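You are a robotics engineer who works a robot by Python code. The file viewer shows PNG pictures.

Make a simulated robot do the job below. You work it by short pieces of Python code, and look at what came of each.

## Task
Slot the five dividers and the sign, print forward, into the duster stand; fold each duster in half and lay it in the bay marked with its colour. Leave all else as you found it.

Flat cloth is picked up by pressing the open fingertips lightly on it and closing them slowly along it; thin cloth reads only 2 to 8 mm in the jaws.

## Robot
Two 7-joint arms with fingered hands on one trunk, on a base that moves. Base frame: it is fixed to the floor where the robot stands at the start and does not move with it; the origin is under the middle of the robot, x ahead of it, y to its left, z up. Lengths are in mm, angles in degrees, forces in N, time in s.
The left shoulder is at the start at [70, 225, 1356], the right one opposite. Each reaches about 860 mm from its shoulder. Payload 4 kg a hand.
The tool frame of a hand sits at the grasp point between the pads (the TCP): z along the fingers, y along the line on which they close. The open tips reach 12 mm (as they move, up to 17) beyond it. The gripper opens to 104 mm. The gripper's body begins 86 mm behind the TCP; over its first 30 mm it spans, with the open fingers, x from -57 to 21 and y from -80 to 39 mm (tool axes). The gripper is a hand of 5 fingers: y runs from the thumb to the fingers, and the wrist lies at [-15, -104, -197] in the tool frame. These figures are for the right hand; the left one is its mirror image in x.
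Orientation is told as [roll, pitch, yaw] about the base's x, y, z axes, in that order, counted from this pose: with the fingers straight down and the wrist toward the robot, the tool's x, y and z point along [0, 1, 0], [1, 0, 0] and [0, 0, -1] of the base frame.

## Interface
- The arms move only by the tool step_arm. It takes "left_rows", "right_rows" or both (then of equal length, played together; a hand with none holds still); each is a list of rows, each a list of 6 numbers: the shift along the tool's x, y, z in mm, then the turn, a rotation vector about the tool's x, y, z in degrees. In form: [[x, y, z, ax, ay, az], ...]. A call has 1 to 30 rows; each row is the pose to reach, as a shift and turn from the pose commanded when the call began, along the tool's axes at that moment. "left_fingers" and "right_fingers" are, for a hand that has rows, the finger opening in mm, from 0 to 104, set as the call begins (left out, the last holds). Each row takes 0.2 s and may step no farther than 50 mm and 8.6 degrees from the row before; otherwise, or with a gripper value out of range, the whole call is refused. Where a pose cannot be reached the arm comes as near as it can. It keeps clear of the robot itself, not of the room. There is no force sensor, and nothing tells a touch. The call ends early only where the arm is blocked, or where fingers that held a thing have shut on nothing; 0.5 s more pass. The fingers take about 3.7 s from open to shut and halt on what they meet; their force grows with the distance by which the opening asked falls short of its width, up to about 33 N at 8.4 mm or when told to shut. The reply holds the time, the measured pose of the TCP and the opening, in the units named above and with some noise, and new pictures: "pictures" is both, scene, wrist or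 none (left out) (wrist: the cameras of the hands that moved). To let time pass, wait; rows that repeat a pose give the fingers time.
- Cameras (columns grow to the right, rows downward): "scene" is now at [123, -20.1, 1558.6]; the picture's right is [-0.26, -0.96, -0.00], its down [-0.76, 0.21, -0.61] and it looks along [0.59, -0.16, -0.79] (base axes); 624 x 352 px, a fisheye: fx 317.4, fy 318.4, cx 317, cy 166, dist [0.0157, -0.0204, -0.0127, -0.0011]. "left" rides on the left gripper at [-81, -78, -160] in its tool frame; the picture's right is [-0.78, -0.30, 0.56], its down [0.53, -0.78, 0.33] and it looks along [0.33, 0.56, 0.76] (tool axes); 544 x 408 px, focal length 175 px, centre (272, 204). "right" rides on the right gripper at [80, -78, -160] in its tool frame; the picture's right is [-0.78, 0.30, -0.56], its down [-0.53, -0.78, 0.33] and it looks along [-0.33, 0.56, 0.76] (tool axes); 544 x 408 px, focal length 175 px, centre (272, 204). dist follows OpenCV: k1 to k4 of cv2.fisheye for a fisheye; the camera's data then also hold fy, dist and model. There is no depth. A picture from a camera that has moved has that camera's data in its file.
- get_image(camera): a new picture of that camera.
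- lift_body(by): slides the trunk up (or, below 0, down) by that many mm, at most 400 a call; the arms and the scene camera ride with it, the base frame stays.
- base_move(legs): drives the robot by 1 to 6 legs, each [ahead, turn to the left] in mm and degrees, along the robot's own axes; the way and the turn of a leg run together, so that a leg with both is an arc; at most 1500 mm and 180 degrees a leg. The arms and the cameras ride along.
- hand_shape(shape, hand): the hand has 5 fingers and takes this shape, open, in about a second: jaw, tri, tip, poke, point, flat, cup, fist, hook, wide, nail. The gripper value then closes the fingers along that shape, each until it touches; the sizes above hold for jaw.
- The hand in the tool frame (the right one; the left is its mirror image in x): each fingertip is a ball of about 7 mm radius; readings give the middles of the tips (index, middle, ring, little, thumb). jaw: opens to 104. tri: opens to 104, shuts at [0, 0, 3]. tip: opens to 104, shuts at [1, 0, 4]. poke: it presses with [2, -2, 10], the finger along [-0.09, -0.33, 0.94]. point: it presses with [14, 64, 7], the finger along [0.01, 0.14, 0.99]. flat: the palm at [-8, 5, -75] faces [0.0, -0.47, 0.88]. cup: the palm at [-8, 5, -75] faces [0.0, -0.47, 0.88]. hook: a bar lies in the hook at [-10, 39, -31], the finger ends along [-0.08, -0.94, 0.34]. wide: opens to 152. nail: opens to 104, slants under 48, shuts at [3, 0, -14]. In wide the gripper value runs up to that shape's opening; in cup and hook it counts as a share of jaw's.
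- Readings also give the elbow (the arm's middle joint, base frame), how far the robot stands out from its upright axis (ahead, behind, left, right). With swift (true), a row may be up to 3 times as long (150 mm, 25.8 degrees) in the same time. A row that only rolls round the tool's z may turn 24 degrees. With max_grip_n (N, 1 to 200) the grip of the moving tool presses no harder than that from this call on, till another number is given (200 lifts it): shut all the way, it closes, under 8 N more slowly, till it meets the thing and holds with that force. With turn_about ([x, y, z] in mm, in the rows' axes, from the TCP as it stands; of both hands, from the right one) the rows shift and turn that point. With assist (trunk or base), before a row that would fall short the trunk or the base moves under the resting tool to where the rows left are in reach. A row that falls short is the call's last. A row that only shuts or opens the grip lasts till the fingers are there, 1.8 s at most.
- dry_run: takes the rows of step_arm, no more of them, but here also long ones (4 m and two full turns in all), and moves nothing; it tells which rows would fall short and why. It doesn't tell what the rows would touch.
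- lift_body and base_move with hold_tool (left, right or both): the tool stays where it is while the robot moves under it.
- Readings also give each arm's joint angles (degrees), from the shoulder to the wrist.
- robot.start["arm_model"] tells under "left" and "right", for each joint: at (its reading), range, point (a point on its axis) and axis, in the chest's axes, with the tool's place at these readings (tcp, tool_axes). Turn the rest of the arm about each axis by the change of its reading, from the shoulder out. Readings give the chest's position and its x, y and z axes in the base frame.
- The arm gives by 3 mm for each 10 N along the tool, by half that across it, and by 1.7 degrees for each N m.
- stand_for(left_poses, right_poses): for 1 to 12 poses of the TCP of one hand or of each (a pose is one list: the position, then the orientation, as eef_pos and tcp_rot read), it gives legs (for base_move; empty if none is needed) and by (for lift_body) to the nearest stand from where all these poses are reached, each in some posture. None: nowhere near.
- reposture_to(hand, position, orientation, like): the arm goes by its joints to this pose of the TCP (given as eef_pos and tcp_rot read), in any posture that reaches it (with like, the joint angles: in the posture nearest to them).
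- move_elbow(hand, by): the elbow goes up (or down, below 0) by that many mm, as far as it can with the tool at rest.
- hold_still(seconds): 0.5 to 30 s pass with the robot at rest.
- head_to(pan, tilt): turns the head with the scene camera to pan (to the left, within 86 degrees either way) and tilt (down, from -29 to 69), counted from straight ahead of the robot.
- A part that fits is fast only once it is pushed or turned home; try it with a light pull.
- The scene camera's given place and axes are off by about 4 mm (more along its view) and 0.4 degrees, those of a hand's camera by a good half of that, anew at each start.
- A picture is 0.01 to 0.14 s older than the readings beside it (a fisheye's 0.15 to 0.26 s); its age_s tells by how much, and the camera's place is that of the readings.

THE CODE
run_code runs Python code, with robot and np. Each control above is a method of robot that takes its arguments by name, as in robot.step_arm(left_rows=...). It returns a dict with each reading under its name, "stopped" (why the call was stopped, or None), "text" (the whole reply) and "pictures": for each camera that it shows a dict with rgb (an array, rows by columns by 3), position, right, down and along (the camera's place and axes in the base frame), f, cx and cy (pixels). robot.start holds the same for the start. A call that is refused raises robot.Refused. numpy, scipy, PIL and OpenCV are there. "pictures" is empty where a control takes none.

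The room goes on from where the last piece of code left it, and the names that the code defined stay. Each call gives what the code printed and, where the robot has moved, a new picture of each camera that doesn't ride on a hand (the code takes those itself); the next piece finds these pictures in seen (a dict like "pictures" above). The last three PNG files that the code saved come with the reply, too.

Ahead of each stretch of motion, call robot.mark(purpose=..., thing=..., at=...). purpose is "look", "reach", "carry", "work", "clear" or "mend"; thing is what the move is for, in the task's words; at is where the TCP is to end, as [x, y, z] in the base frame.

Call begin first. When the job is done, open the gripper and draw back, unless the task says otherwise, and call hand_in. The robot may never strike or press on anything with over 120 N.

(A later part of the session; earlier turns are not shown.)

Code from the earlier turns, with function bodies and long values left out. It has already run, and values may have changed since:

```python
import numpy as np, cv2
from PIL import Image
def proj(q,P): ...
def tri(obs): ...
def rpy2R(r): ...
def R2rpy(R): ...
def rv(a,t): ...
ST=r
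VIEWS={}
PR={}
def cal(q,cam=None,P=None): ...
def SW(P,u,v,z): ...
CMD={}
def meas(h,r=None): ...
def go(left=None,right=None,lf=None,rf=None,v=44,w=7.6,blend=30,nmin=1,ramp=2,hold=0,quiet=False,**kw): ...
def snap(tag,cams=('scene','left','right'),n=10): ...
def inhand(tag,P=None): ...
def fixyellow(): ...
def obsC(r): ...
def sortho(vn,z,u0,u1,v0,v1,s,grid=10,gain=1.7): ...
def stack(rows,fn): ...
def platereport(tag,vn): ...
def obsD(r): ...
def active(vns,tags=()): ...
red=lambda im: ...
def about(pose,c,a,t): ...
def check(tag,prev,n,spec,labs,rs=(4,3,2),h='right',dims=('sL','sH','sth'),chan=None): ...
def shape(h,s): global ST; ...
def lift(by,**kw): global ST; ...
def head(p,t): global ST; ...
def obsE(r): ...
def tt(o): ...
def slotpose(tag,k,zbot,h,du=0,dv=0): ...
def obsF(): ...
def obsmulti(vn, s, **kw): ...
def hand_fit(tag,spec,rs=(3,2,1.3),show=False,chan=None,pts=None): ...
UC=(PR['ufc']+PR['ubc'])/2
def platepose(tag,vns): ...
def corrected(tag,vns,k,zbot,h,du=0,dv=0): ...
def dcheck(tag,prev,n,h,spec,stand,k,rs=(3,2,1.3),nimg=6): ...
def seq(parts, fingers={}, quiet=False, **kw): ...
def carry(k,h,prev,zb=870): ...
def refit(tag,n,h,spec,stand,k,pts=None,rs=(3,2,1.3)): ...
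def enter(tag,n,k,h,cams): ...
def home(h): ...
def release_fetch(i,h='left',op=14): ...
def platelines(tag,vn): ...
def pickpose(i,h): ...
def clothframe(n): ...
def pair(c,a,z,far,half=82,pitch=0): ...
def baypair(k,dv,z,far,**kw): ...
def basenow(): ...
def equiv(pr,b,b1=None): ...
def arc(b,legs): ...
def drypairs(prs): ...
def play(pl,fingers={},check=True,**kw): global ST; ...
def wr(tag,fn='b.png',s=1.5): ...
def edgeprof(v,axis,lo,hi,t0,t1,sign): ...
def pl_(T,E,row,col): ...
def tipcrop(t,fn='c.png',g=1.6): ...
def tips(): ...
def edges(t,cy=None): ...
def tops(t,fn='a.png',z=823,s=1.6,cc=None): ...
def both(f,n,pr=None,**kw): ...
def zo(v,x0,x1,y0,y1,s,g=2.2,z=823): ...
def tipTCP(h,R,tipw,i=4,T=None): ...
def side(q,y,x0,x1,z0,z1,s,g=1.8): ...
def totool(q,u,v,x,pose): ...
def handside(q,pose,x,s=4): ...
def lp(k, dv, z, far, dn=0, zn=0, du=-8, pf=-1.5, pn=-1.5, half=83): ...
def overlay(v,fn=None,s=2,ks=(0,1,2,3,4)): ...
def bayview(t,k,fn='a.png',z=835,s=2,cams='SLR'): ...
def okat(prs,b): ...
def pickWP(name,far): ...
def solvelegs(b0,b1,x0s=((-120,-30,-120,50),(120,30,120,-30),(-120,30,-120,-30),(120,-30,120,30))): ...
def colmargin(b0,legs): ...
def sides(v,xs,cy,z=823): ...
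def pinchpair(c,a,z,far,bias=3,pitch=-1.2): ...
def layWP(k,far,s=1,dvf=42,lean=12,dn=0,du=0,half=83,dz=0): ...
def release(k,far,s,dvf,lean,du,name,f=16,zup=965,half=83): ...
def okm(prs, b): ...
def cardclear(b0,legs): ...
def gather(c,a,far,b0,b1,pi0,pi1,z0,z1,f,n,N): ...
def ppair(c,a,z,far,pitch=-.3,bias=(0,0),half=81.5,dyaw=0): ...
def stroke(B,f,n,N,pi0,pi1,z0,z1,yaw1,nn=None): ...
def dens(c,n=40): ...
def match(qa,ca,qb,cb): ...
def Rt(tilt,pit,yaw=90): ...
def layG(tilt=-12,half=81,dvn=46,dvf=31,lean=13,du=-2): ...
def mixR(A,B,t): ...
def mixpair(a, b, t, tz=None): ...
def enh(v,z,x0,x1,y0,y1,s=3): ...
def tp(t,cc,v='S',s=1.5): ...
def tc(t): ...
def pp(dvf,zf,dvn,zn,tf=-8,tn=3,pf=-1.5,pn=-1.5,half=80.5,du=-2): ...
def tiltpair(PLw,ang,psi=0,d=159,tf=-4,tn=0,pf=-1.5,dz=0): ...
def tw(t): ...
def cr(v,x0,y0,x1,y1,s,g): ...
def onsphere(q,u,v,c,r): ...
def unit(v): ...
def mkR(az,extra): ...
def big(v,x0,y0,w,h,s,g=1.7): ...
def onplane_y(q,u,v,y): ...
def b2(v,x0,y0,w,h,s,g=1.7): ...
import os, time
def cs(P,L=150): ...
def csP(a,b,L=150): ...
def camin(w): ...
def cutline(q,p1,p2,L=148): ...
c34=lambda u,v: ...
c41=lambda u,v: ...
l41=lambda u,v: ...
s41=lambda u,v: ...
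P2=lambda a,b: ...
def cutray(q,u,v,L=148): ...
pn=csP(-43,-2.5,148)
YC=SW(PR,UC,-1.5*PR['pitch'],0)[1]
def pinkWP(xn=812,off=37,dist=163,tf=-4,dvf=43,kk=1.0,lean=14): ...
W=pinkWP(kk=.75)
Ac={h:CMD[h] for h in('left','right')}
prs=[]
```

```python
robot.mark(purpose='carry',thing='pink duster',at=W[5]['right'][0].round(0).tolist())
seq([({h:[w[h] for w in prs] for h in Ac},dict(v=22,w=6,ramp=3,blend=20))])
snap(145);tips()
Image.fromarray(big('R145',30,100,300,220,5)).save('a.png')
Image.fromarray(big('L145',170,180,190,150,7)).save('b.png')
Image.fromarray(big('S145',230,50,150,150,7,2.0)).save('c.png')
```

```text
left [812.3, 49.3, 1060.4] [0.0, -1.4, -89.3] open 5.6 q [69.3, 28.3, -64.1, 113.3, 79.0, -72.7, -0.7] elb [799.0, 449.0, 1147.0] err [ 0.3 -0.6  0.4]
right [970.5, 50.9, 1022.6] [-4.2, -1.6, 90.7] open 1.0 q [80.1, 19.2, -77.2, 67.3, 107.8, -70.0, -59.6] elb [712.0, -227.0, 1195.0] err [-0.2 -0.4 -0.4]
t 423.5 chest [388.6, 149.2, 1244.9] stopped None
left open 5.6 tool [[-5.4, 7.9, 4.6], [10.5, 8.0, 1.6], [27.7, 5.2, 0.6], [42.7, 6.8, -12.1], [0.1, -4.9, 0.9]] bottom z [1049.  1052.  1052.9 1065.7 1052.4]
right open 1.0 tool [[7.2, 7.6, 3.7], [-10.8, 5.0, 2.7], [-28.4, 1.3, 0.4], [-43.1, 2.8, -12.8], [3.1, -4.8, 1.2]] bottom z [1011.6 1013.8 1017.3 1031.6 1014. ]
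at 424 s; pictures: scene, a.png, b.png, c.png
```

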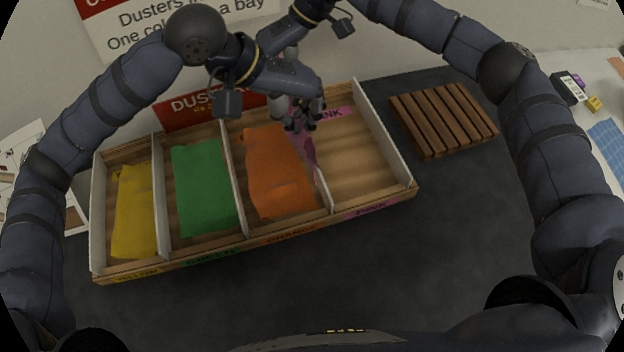

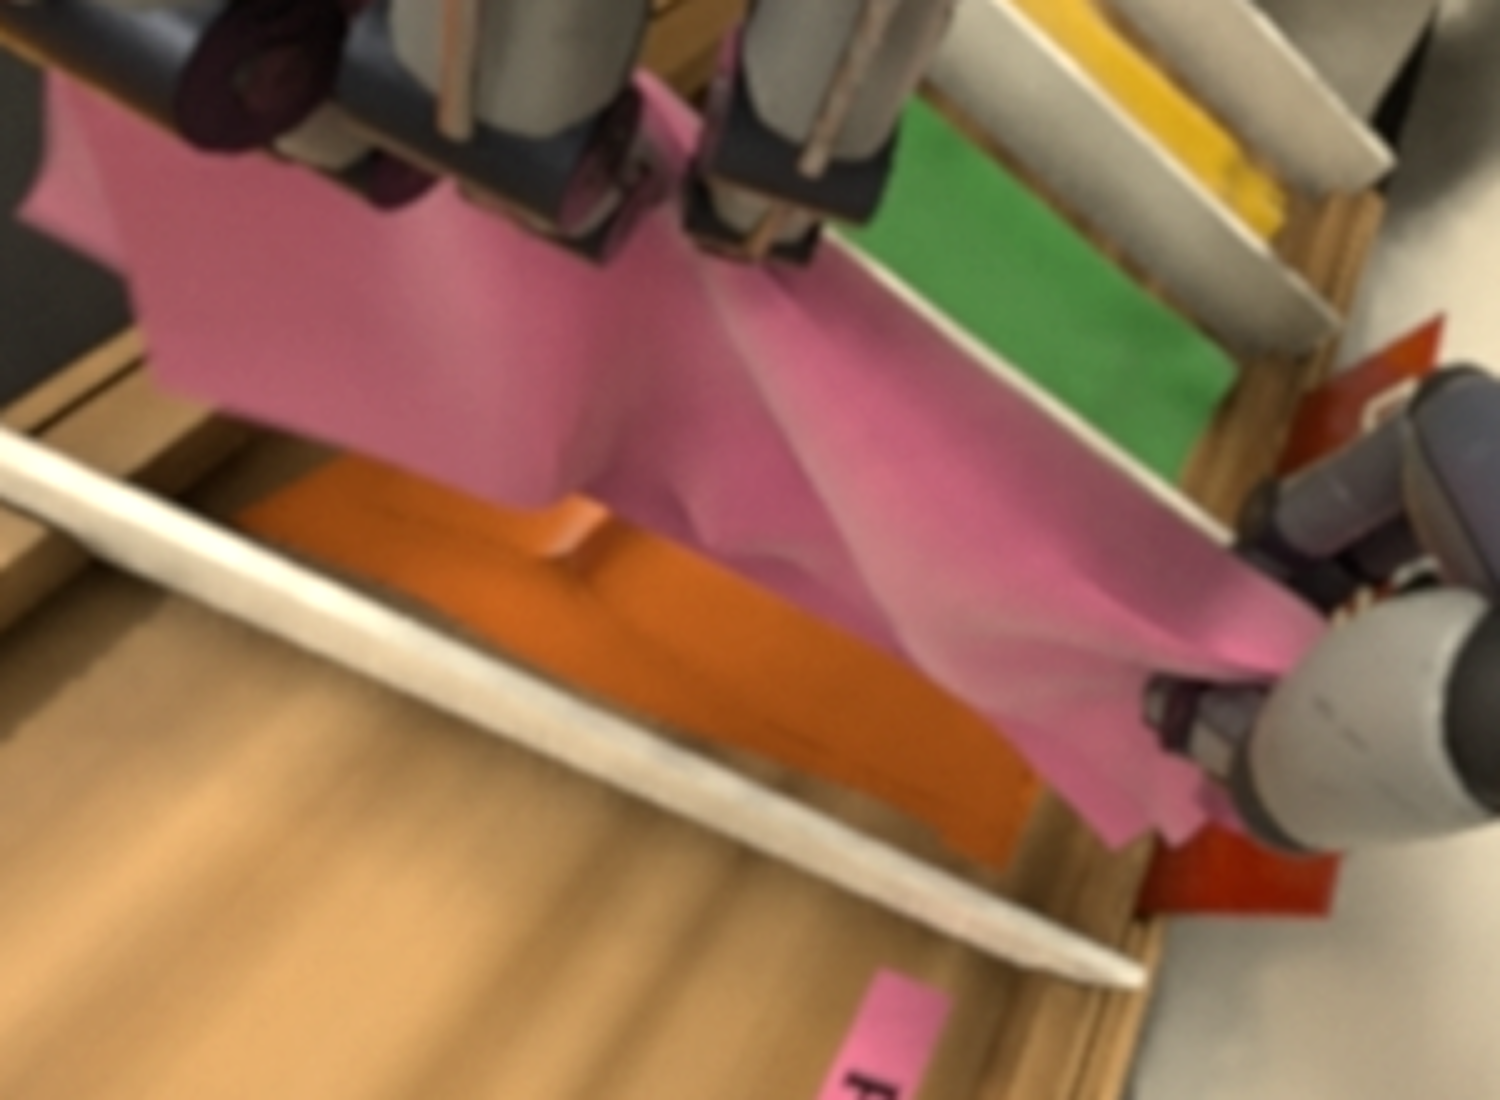

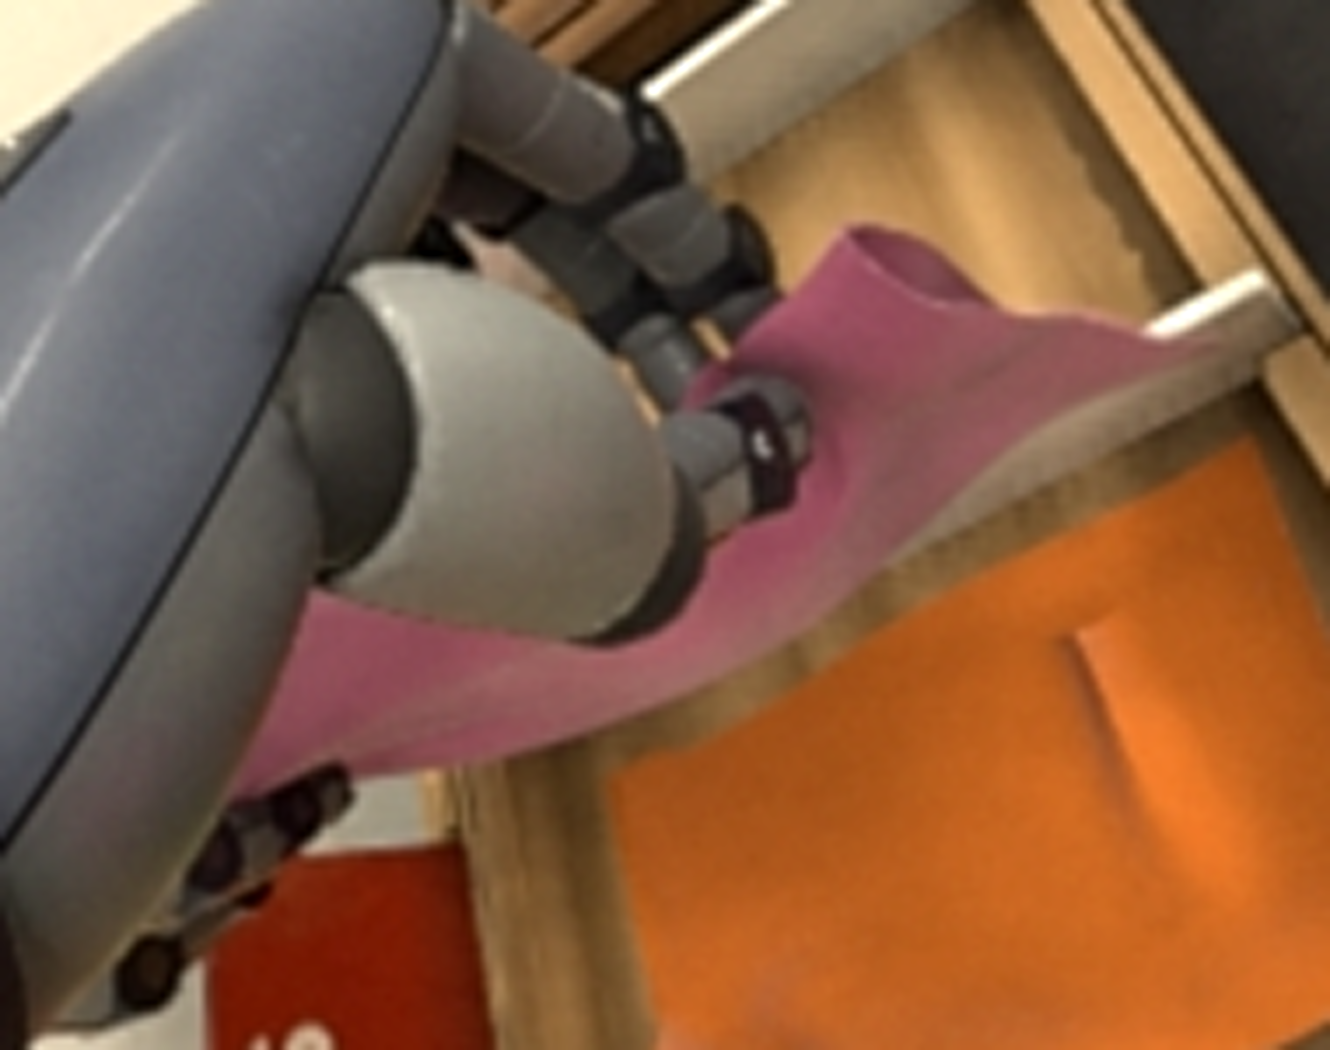

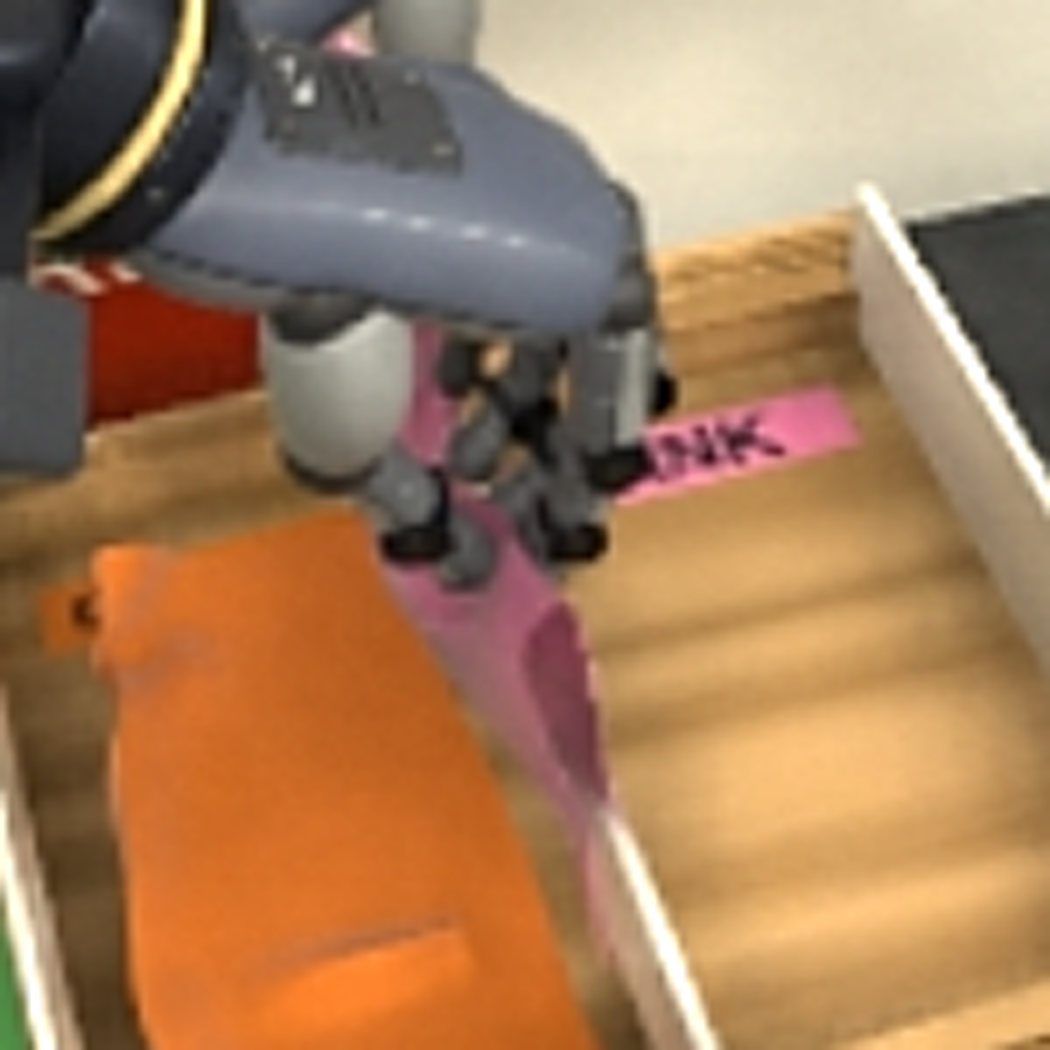

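```python
time.sleep(1.5)
snap(146)
Image.fromarray(big('R146',30,100,300,220,5)).save('a.png')
Image.fromarray(big('L146',170,180,190,150,7)).save('b.png')
Image.fromarray(big('S146',270,100,80,100,10,2.0)).save('c.png')
qR=cal(VIEWS['R146']);qL=cal(VIEWS['L146']);qS=cal(VIEWS['S146']);print(qR['position'],qL['position'])
for nm,(u,v) in dict(f1=(1115,848),f2=(1178,843),nL=(20,212),nR=(160,390),e1=(530,510),e2=(615,512),e3=(900,655)).items():
    print(nm,[onplane_y(qR,30+u/5,100+v/5,y).tolist() for y in(35,45,55,65)])
```

```text
[ 879.24147587  -31.78902488 1175.92670254] [ 732.91874285  129.00817159 1217.98372453]
f1 [[1011.0, 35.0, 945.0], [1030.0, 45.0, 910.0], [1050.0, 55.0, 875.0], [1070.0, 65.0, 841.0]]
f2 [[1011.0, 35.0, 976.0], [1030.0, 45.0, 946.0], [1050.0, 55.0, 916.0], [1070.0, 65.0, 886.0]]
nL [[760.0, 35.0, 964.0], [743.0, 45.0, 932.0], [725.0, 55.0, 900.0], [707.0, 65.0, 869.0]]
nR [[768.0, 35.0, 904.0], [751.0, 45.0, 863.0], [734.0, 55.0, 822.0], [717.0, 65.0, 782.0]]
e1 [[844.0, 35.0, 956.0], [838.0, 45.0, 924.0], [833.0, 55.0, 891.0], [828.0, 65.0, 858.0]]
e2 [[858.0, 35.0, 981.0], [855.0, 45.0, 952.0], [852.0, 55.0, 923.0], [849.0, 65.0, 894.0]]
e3 [[918.0, 35.0, 992.0], [924.0, 45.0, 965.0], [930.0, 55.0, 937.0], [936.0, 65.0, 910.0]]
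at 425 s; pictures: a.png, b.png, c.png
```

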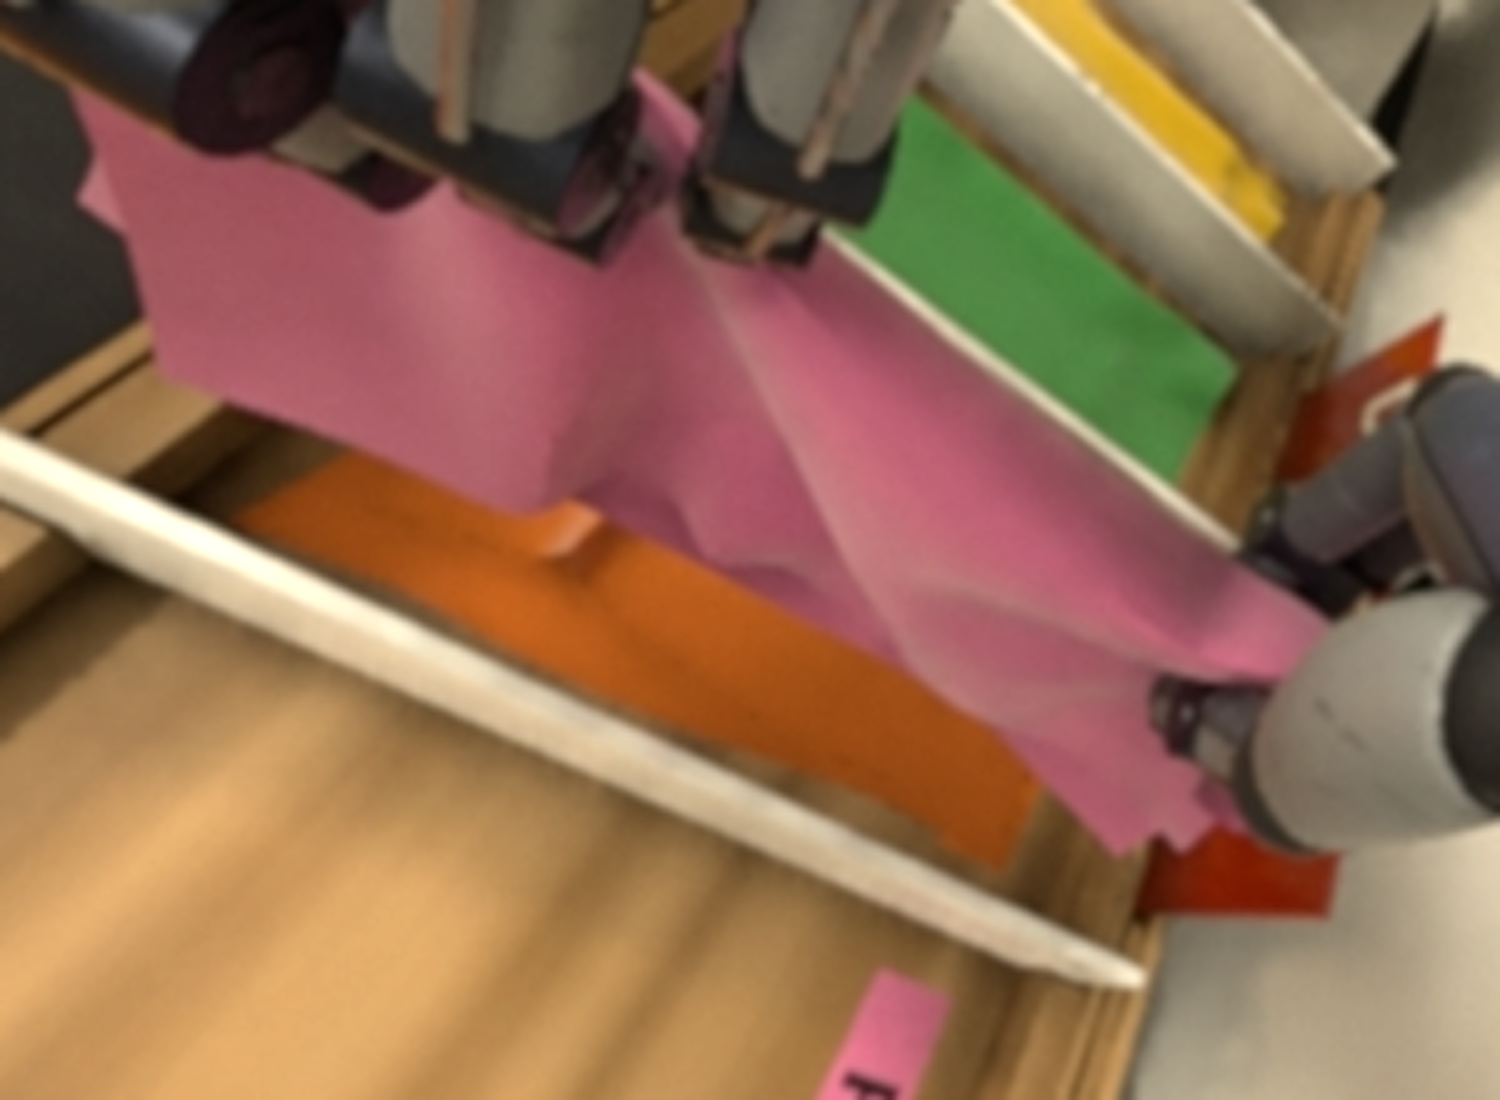

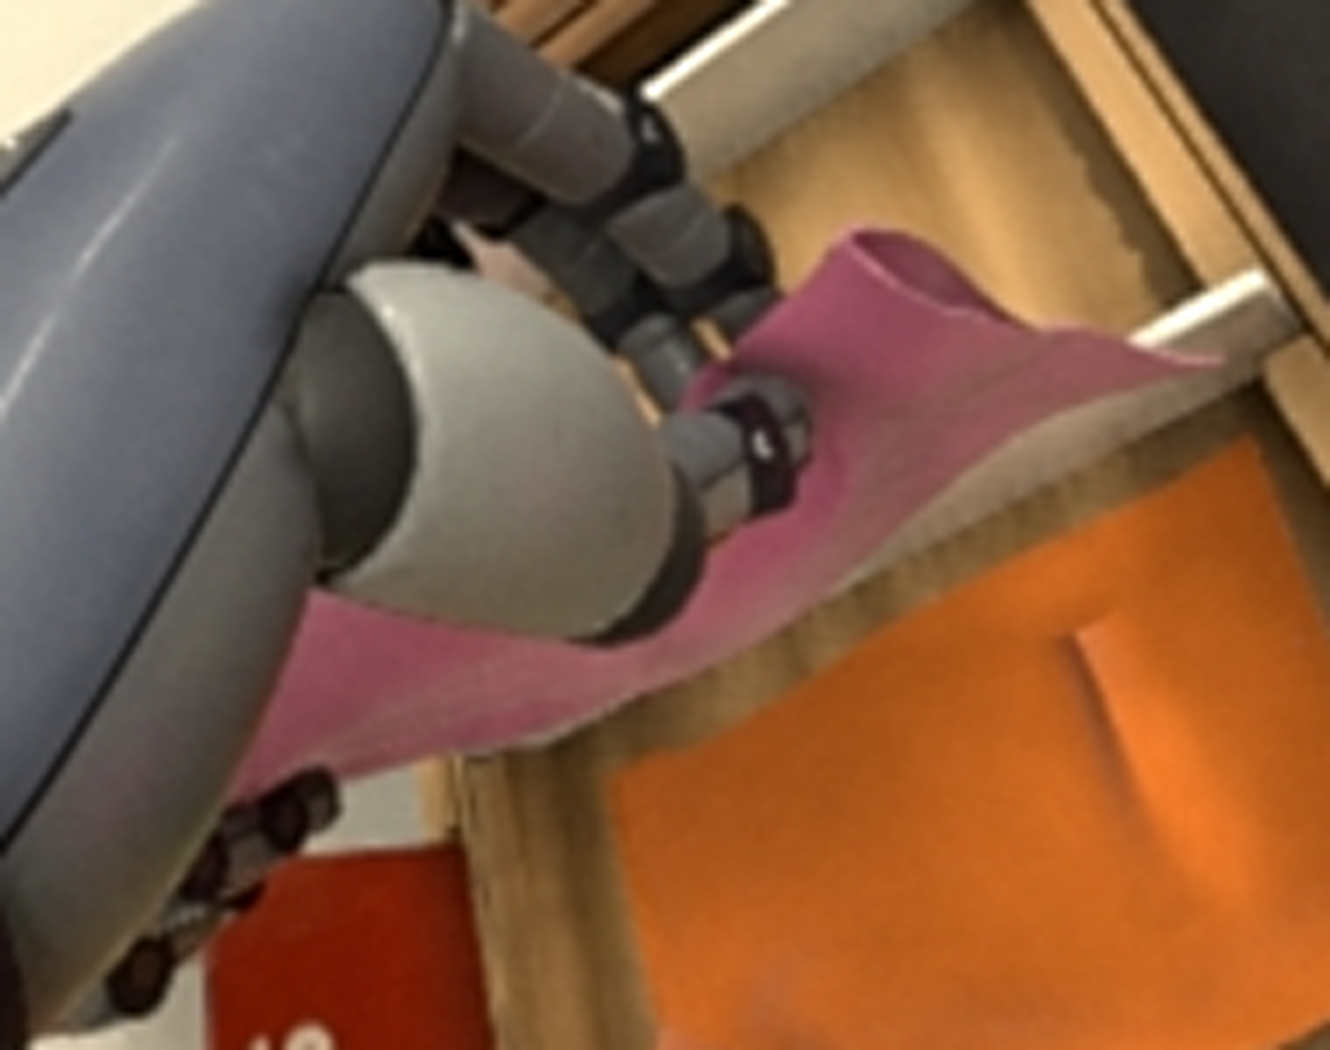

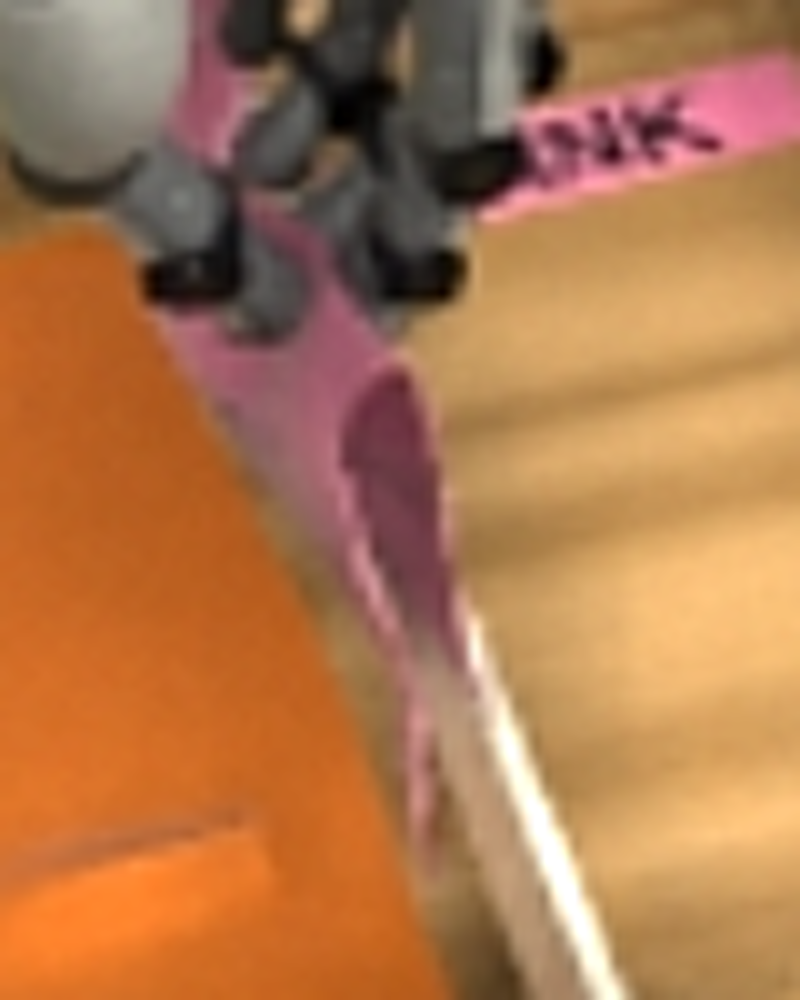

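```python
print('nL',tri([(qL,345,231.4),(qS,313,187.5),(qR,45.6,140.6)]))
print('nR',tri([(qS,317.5,170),(qR,62,175.6)]))
print('crest',tri([(qL,170+850/7,180+230/7),(qS,309.5,137)]))
im=VIEWS['R146']['rgb'][170:290,120:300].astype(float)
im=cv2.resize(im,None,fx=9,fy=9,interpolation=cv2.INTER_CUBIC)
lo,hi=np.array([70,35,45]),np.array([135,85,95])
Image.fromarray(np.clip((im-lo)/(hi-lo)*255,0,255).astype(np.uint8)).save('a.png')
print(VIEWS['R146']['rgb'][215,200],VIEWS['R146']['rgb'][205,160],VIEWS['R146']['rgb'][255,250])
```

```text
nL (array([758.2,  44.4, 955.8]), [[-1.4, -0.1], [-0.1, 0.9], [-0.1, -0.7]])
nR (array([789.2,  24.5, 958.8]), [[0.7, 0.1], [2.0, -0.6]])
crest (array([ 782.3,   40.1, 1069.8]), [[0.0, 0.0], [0.0, -0.0]])
[103  62  64] [83 40 46] [101  55  62]
at 425 s; pictures: a.png
```

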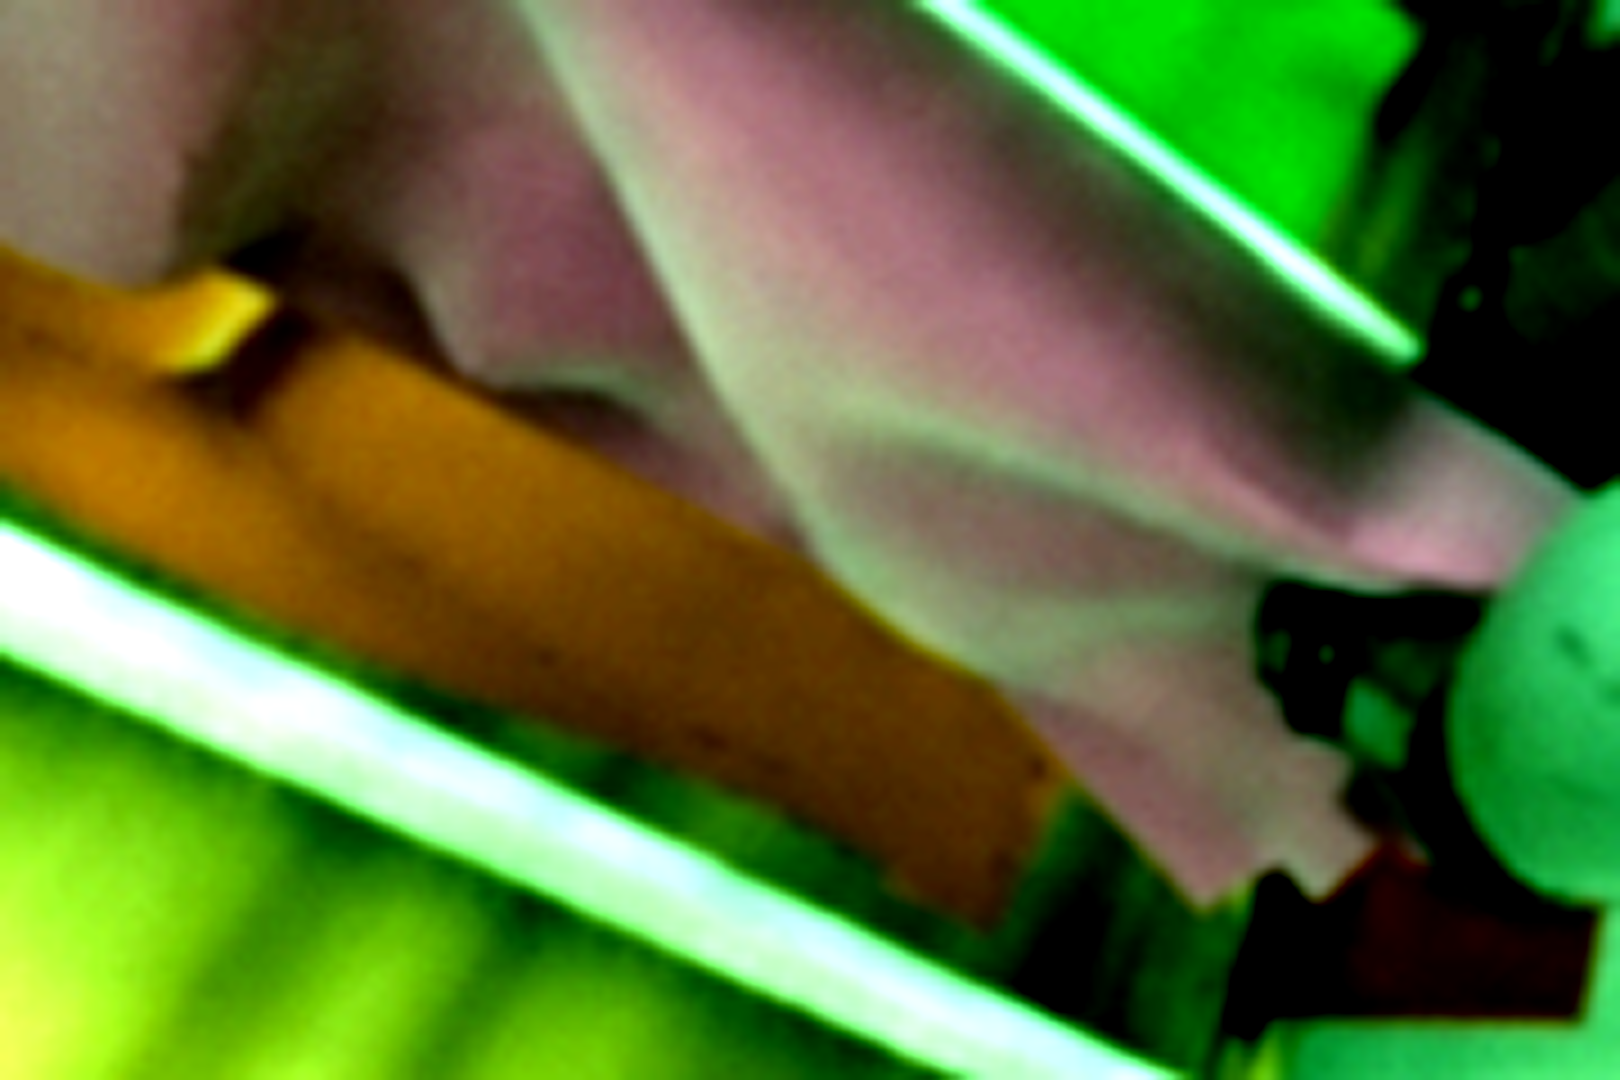

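```python
snap(147,cams=('right',),n=40)
im=VIEWS['R147']['rgb'][225:285,215:295].astype(np.float32)
im=cv2.resize(im,None,fx=14,fy=14,interpolation=cv2.INTER_LANCZOS4)
g=im.mean(2)
A_=np.clip((g-55)/(90-55)*255,0,255)
B_=np.clip(im*2.1,0,255)
Image.fromarray(np.vstack([np.dstack([A_]*3),B_]).astype(np.uint8)).save('a.png')
q=cal(VIEWS['R147']);p,R=meas('right')
for T in ST['right_fingertips']: print(((proj(q,p+R@T)-[215,225])*14).round(0))
```

```text
[677.  53.]
[846. 183.]
[1013.  317.]
[1253.  358.]
[684. 208.]
at 425 s; pictures: a.png
```

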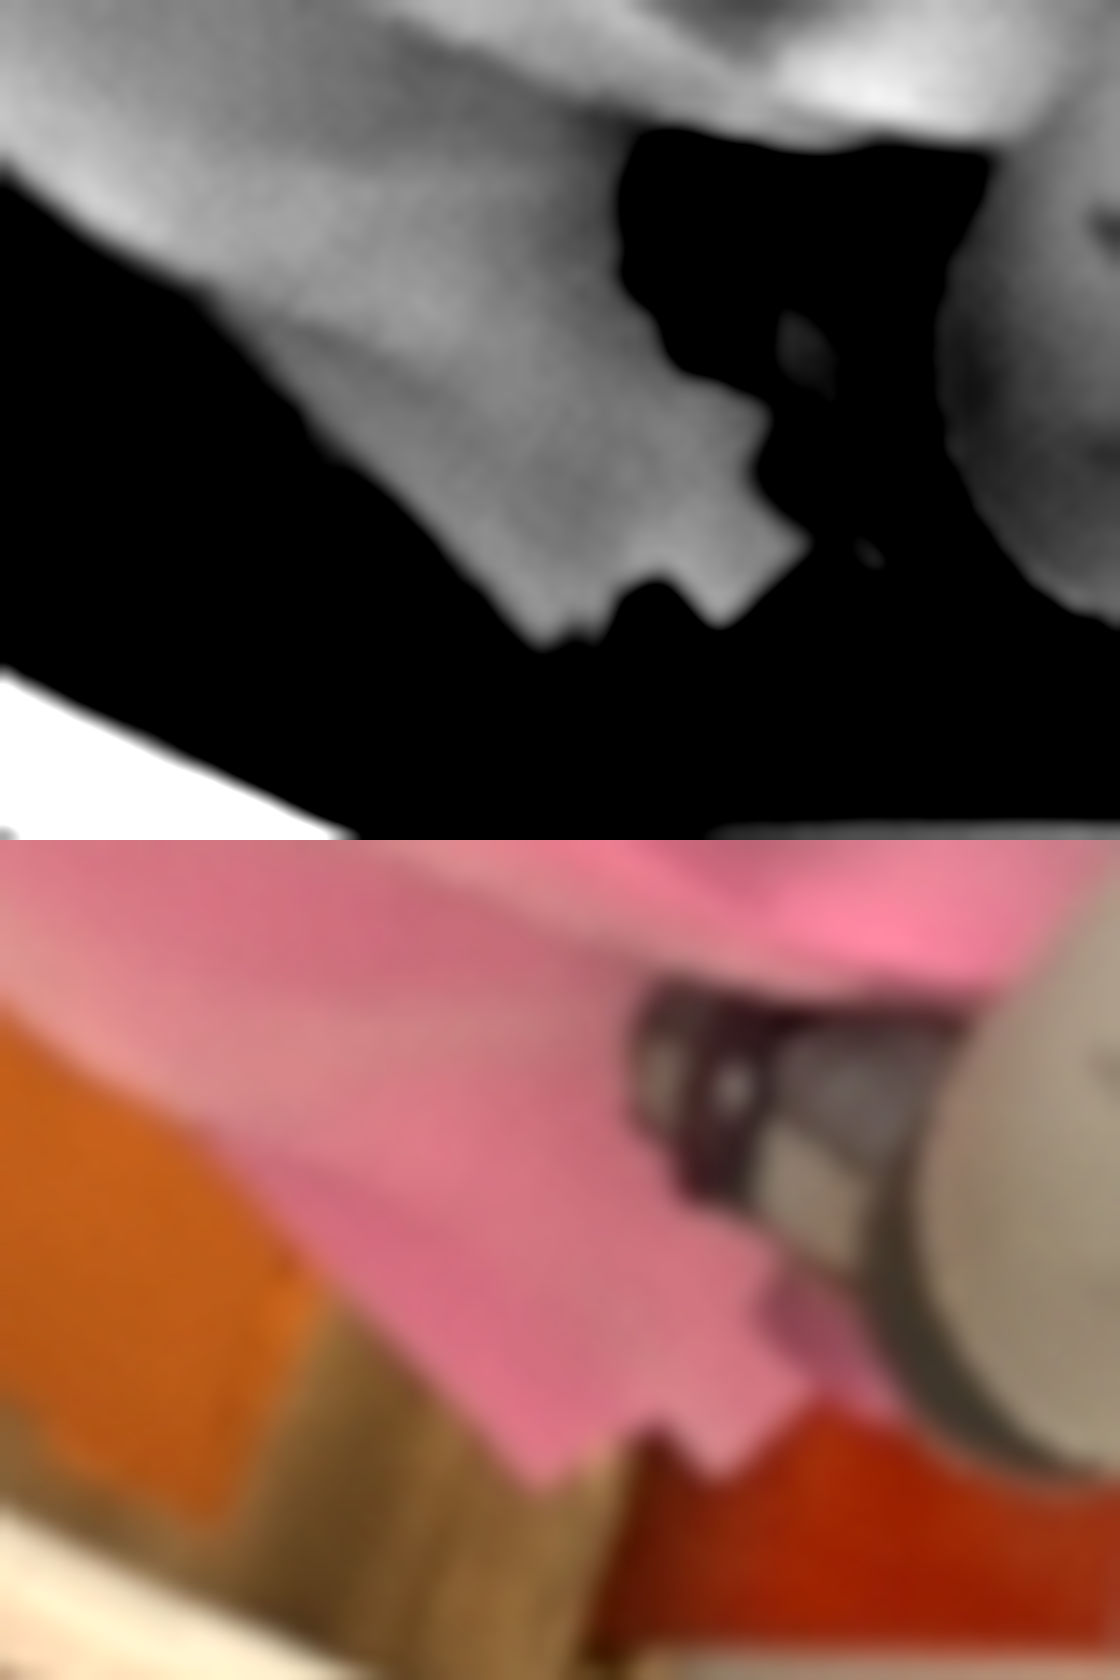

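```python
def pinkP(dv,z,al,x,xn=823,off=37,dist=162,tf=-4,kk=.75,lean=14):
    g=np.arcsin(off/dist);Z=rv([0,0,1],PR['psi'])
    Rx=rv([1,0,0],al);D=Rx@[0,0,-1.];h_=np.cos(g)*np.array([1,0,0.])+np.sin(g)*D
    hb=np.cos(g*kk)*np.array([1,0,0.])+np.sin(g*kk)*D
    M=Z@rv(hb,-(al-x*lean))@Rx
    Pn=np.array([xn,YC-dv+(xn-903)*np.tan(np.radians(PR['psi'])),z])
    return {'left':(Pn,M@rpy2R((0,0,-90))@rv([1,0,0],-1.5)),'right':(Pn+Z@h_*dist,M@rv([0,1,0],tf)@rpy2R((0,0,90))@rv([1,0,0],-1.5))}
W=[pinkP(*a) for a in[(-143,1030,0,0),(-138,980,0,0),(-84,961,5,0),(-22,926,63,.3),(14,872,93,.8),(40,850.5,90,1)]]
for w in W: print([(w[h][0].round(0).tolist()) for h in w])
print(okat(W,basenow()))
robot.mark(purpose='carry',thing='pink duster',at=W[-1]['right'][0].round(0).tolist())
seq([({h:[w[h] for w in W] for h in W[0]},dict(v=16,w=4,ramp=3,blend=22))])
snap(148);tips()
wr(148,'b.png');bayview(148,0,'a.png')
Image.fromarray(big('L148',140,170,260,200,5)).save('c.png')
```

```text
[[823.0, 68.0, 1030.0], [981.0, 69.0, 993.0]]
[[823.0, 63.0, 980.0], [981.0, 64.0, 943.0]]
[[823.0, 9.0, 961.0], [981.0, 14.0, 924.0]]
[[823.0, -53.0, 926.0], [980.0, -19.0, 909.0]]
[[823.0, -89.0, 872.0], [980.0, -51.0, 874.0]]
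[[823.0, -115.0, 850.0], [980.0, -77.0, 850.0]]
True
left [823.9, -110.7, 851.2] [9.8, 11.1, -79.7] open 0.8 q [61.4, -6.0, -87.3, 72.5, 48.1, -62.6, 8.3] elb [769.0, 256.0, 1091.0] err [0.9 4.3 0.7]
right [980.6, -76.4, 850.1] [-13.8, -15.2, 100.7] open 0.0 q [61.4, 19.6, -66.7, 33.2, 120.2, -77.2, -116.6] elb [680.0, -225.0, 1101.0] err [ 0.2  0.2 -0.4]
t 430.6 chest [387.8, 152.2, 1245.7] stopped None
left open 0.8 tool [[-5.4, 7.9, 4.6], [11.3, 4.9, 3.3], [27.2, 3.1, 0.8], [43.6, 5.5, -12.0], [0.3, -6.4, 1.6]] bottom z [837.3 842.  847.4 862.  843.9]
right open 0.0 tool [[4.3, 7.6, 4.1], [-11.5, 4.0, 3.0], [-27.3, -0.4, 0.3], [-43.0, 2.4, -12.8], [1.4, -5.4, 0.4]] bottom z [840.3 844.  849.  865.6 841. ]
at 431 s; pictures: scene, b.png, a.png, c.png
```

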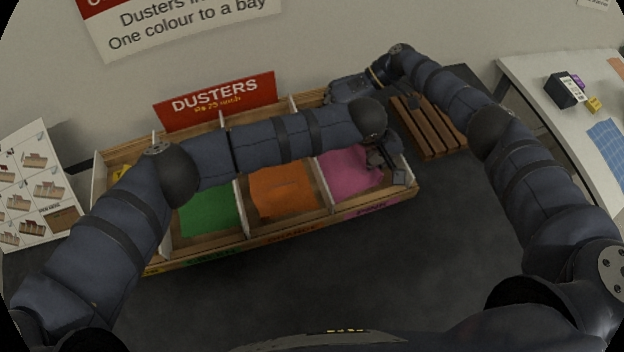

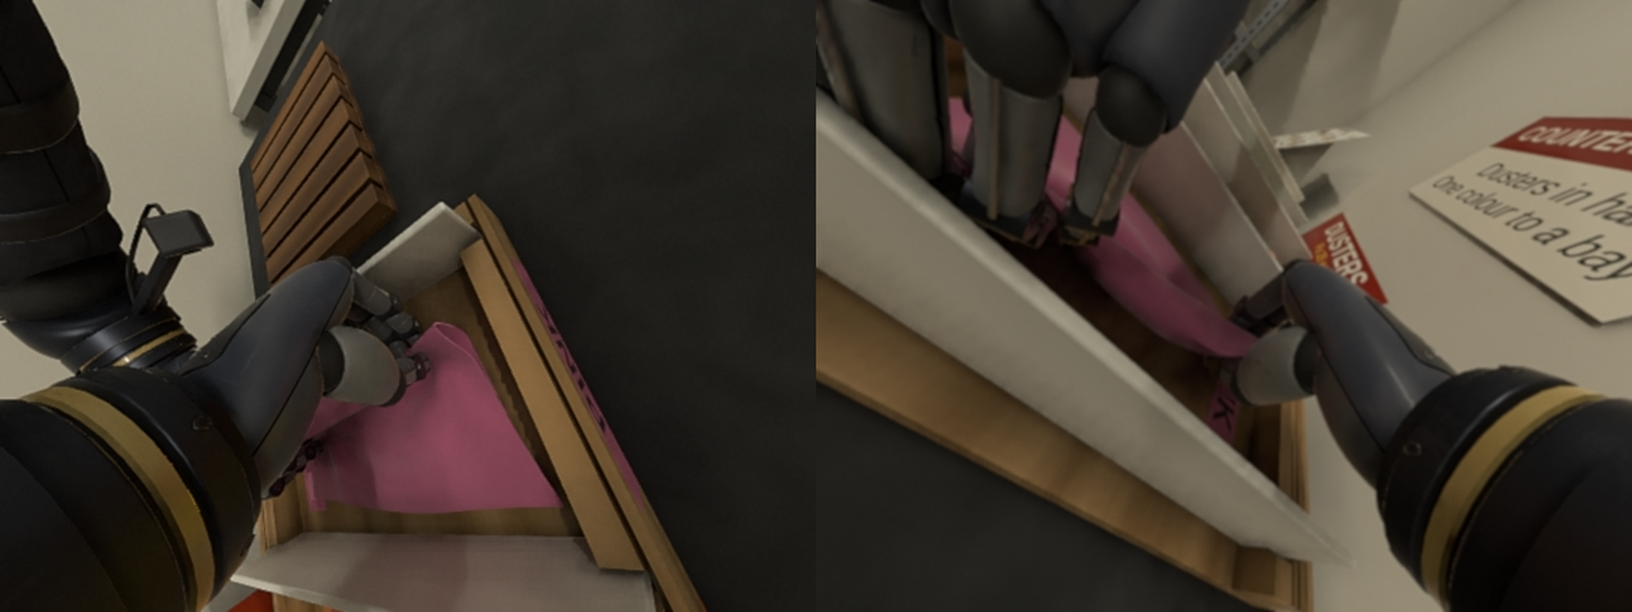

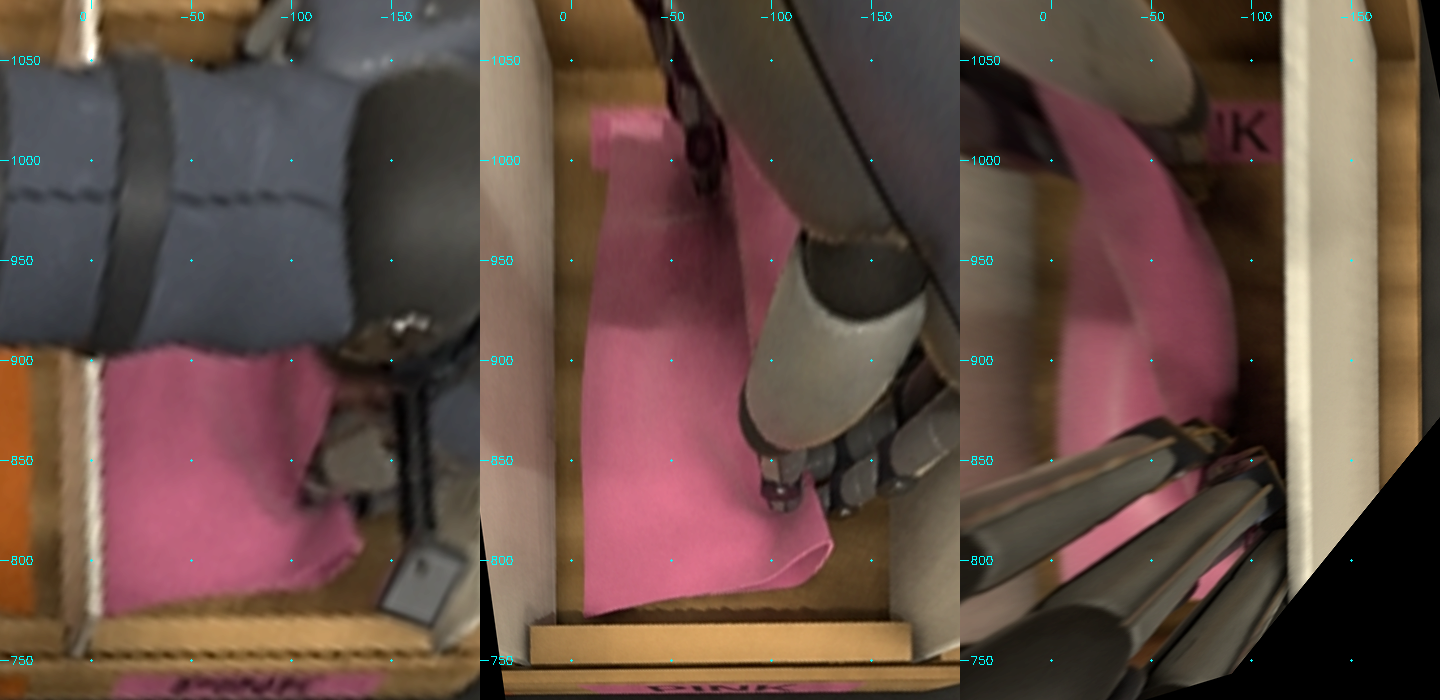

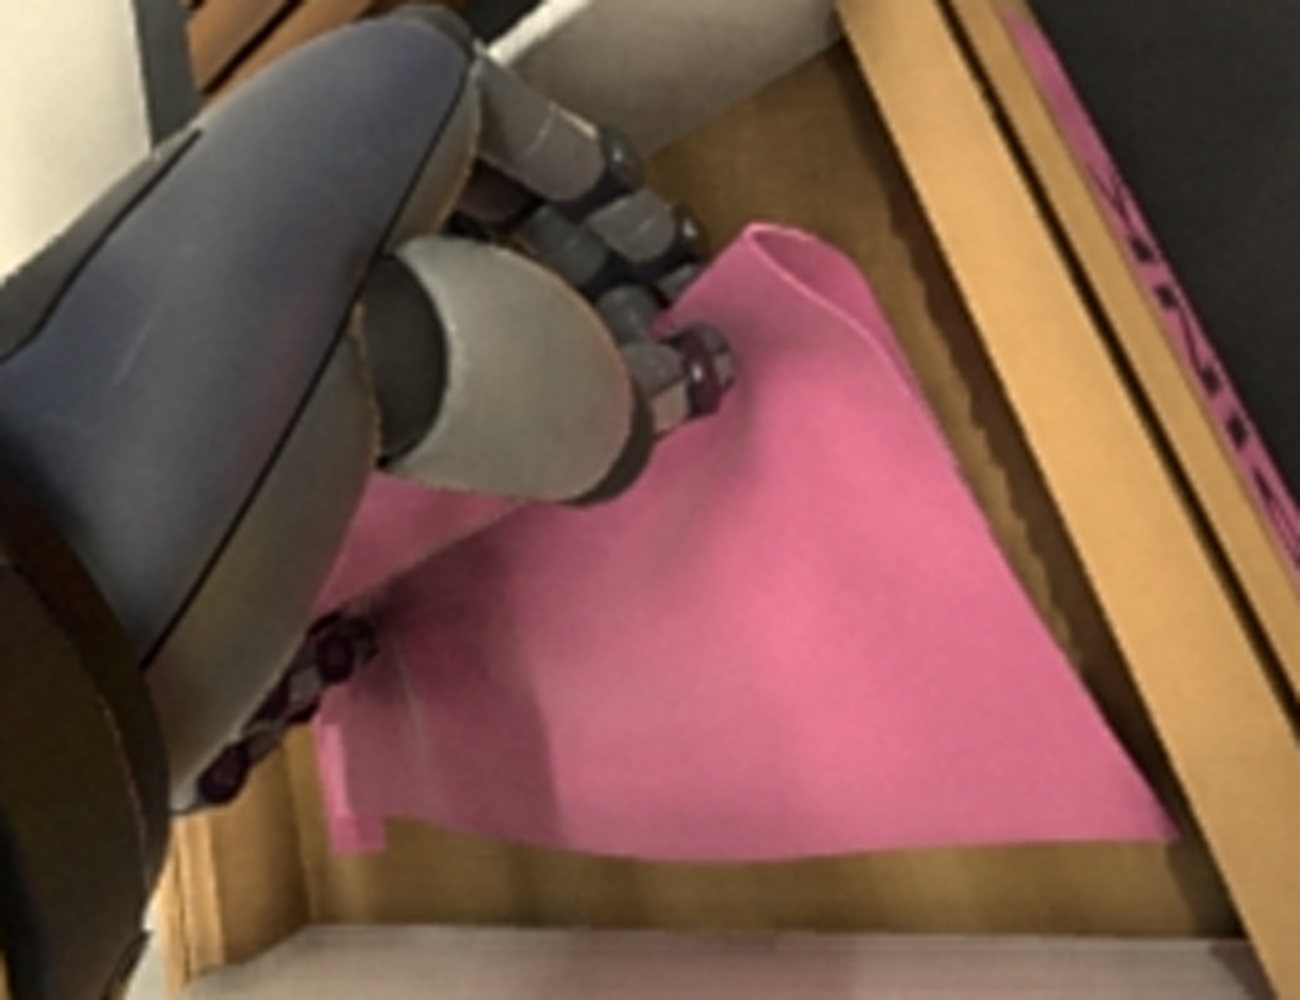

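```python
pl_,Rl=CMD['left'];pr_,Rr=CMD['right']
Rl1=rv([1,0,0],-4)@Rl
w0={'left':(np.array([823.5,-104,857.]),Rl1),'right':(np.array([980.5,-78,854.]),Rr)}
w1={'left':(np.array([823.5,-103,892.]),Rl1),'right':(np.array([980.5,-91,890.]),Rr)}
w2={'left':(np.array([822,-98,922.]),Rl1),'right':(np.array([980.5,-108,920.]),Rr)}
w3={'left':(np.array([812,-60,985.]),rv([1,0,0],-8)@Rl1),'right':(np.array([980.5,-122,980.]),rv([1,0,0],-4)@Rr)}
print(okat([w0,w1,w2,w3],basenow()))
robot.mark(purpose='clear',thing='pink duster',at=w3['right'][0].round(0).tolist())
seq([({h:[w0[h]] for h in w0},dict(v=6,nmin=3,ramp=1)),({h:[w0[h]] for h in w0},dict(v=4,nmin=1,ramp=1)),({h:[w1[h],w2[h],w3[h]] for h in w0},dict(v=14,w=4,ramp=2,blend=15))],fingers={'left':16,'right':32})
snap(149);tips()
wr(149,'b.png');bayview(149,0,'a.png')
```

```text
True
left [812.0, -60.4, 985.1] [7.8, 0.8, -80.1] open 17.0 q [70.7, 10.3, -80.6, 101.9, 54.1, -67.0, 18.0] elb [809.0, 344.0, 1140.0] err [ 0.  -0.4  0.1]
right [981.1, -122.5, 979.4] [-13.0, -11.7, 100.4] open 31.3 q [71.3, 31.0, -67.2, 50.7, 119.4, -82.2, -100.7] elb [667.0, -284.0, 1159.0] err [ 0.6 -0.5 -0.6]
t 435.1 chest [388.6, 149.1, 1245.5] stopped None
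left open 17.0 tool [[-5.1, 15.3, 4.3], [10.9, 14.9, 4.3], [27.7, 15.1, 0.1], [42.8, 18.6, -12.2], [-0.1, -15.4, 3.6]] bottom z [972.9 975.1 981.5 995.7 974.7]
right open 31.3 tool [[6.4, 22.2, 5.0], [-10.2, 24.0, 4.0], [-27.7, 23.3, 0.2], [-41.8, 25.2, -12.8], [-0.2, -23.9, 3.3]] bottom z [970.7 975.7 983.  998.9 964.4]
at 435 s; pictures: scene, b.png, a.png
```

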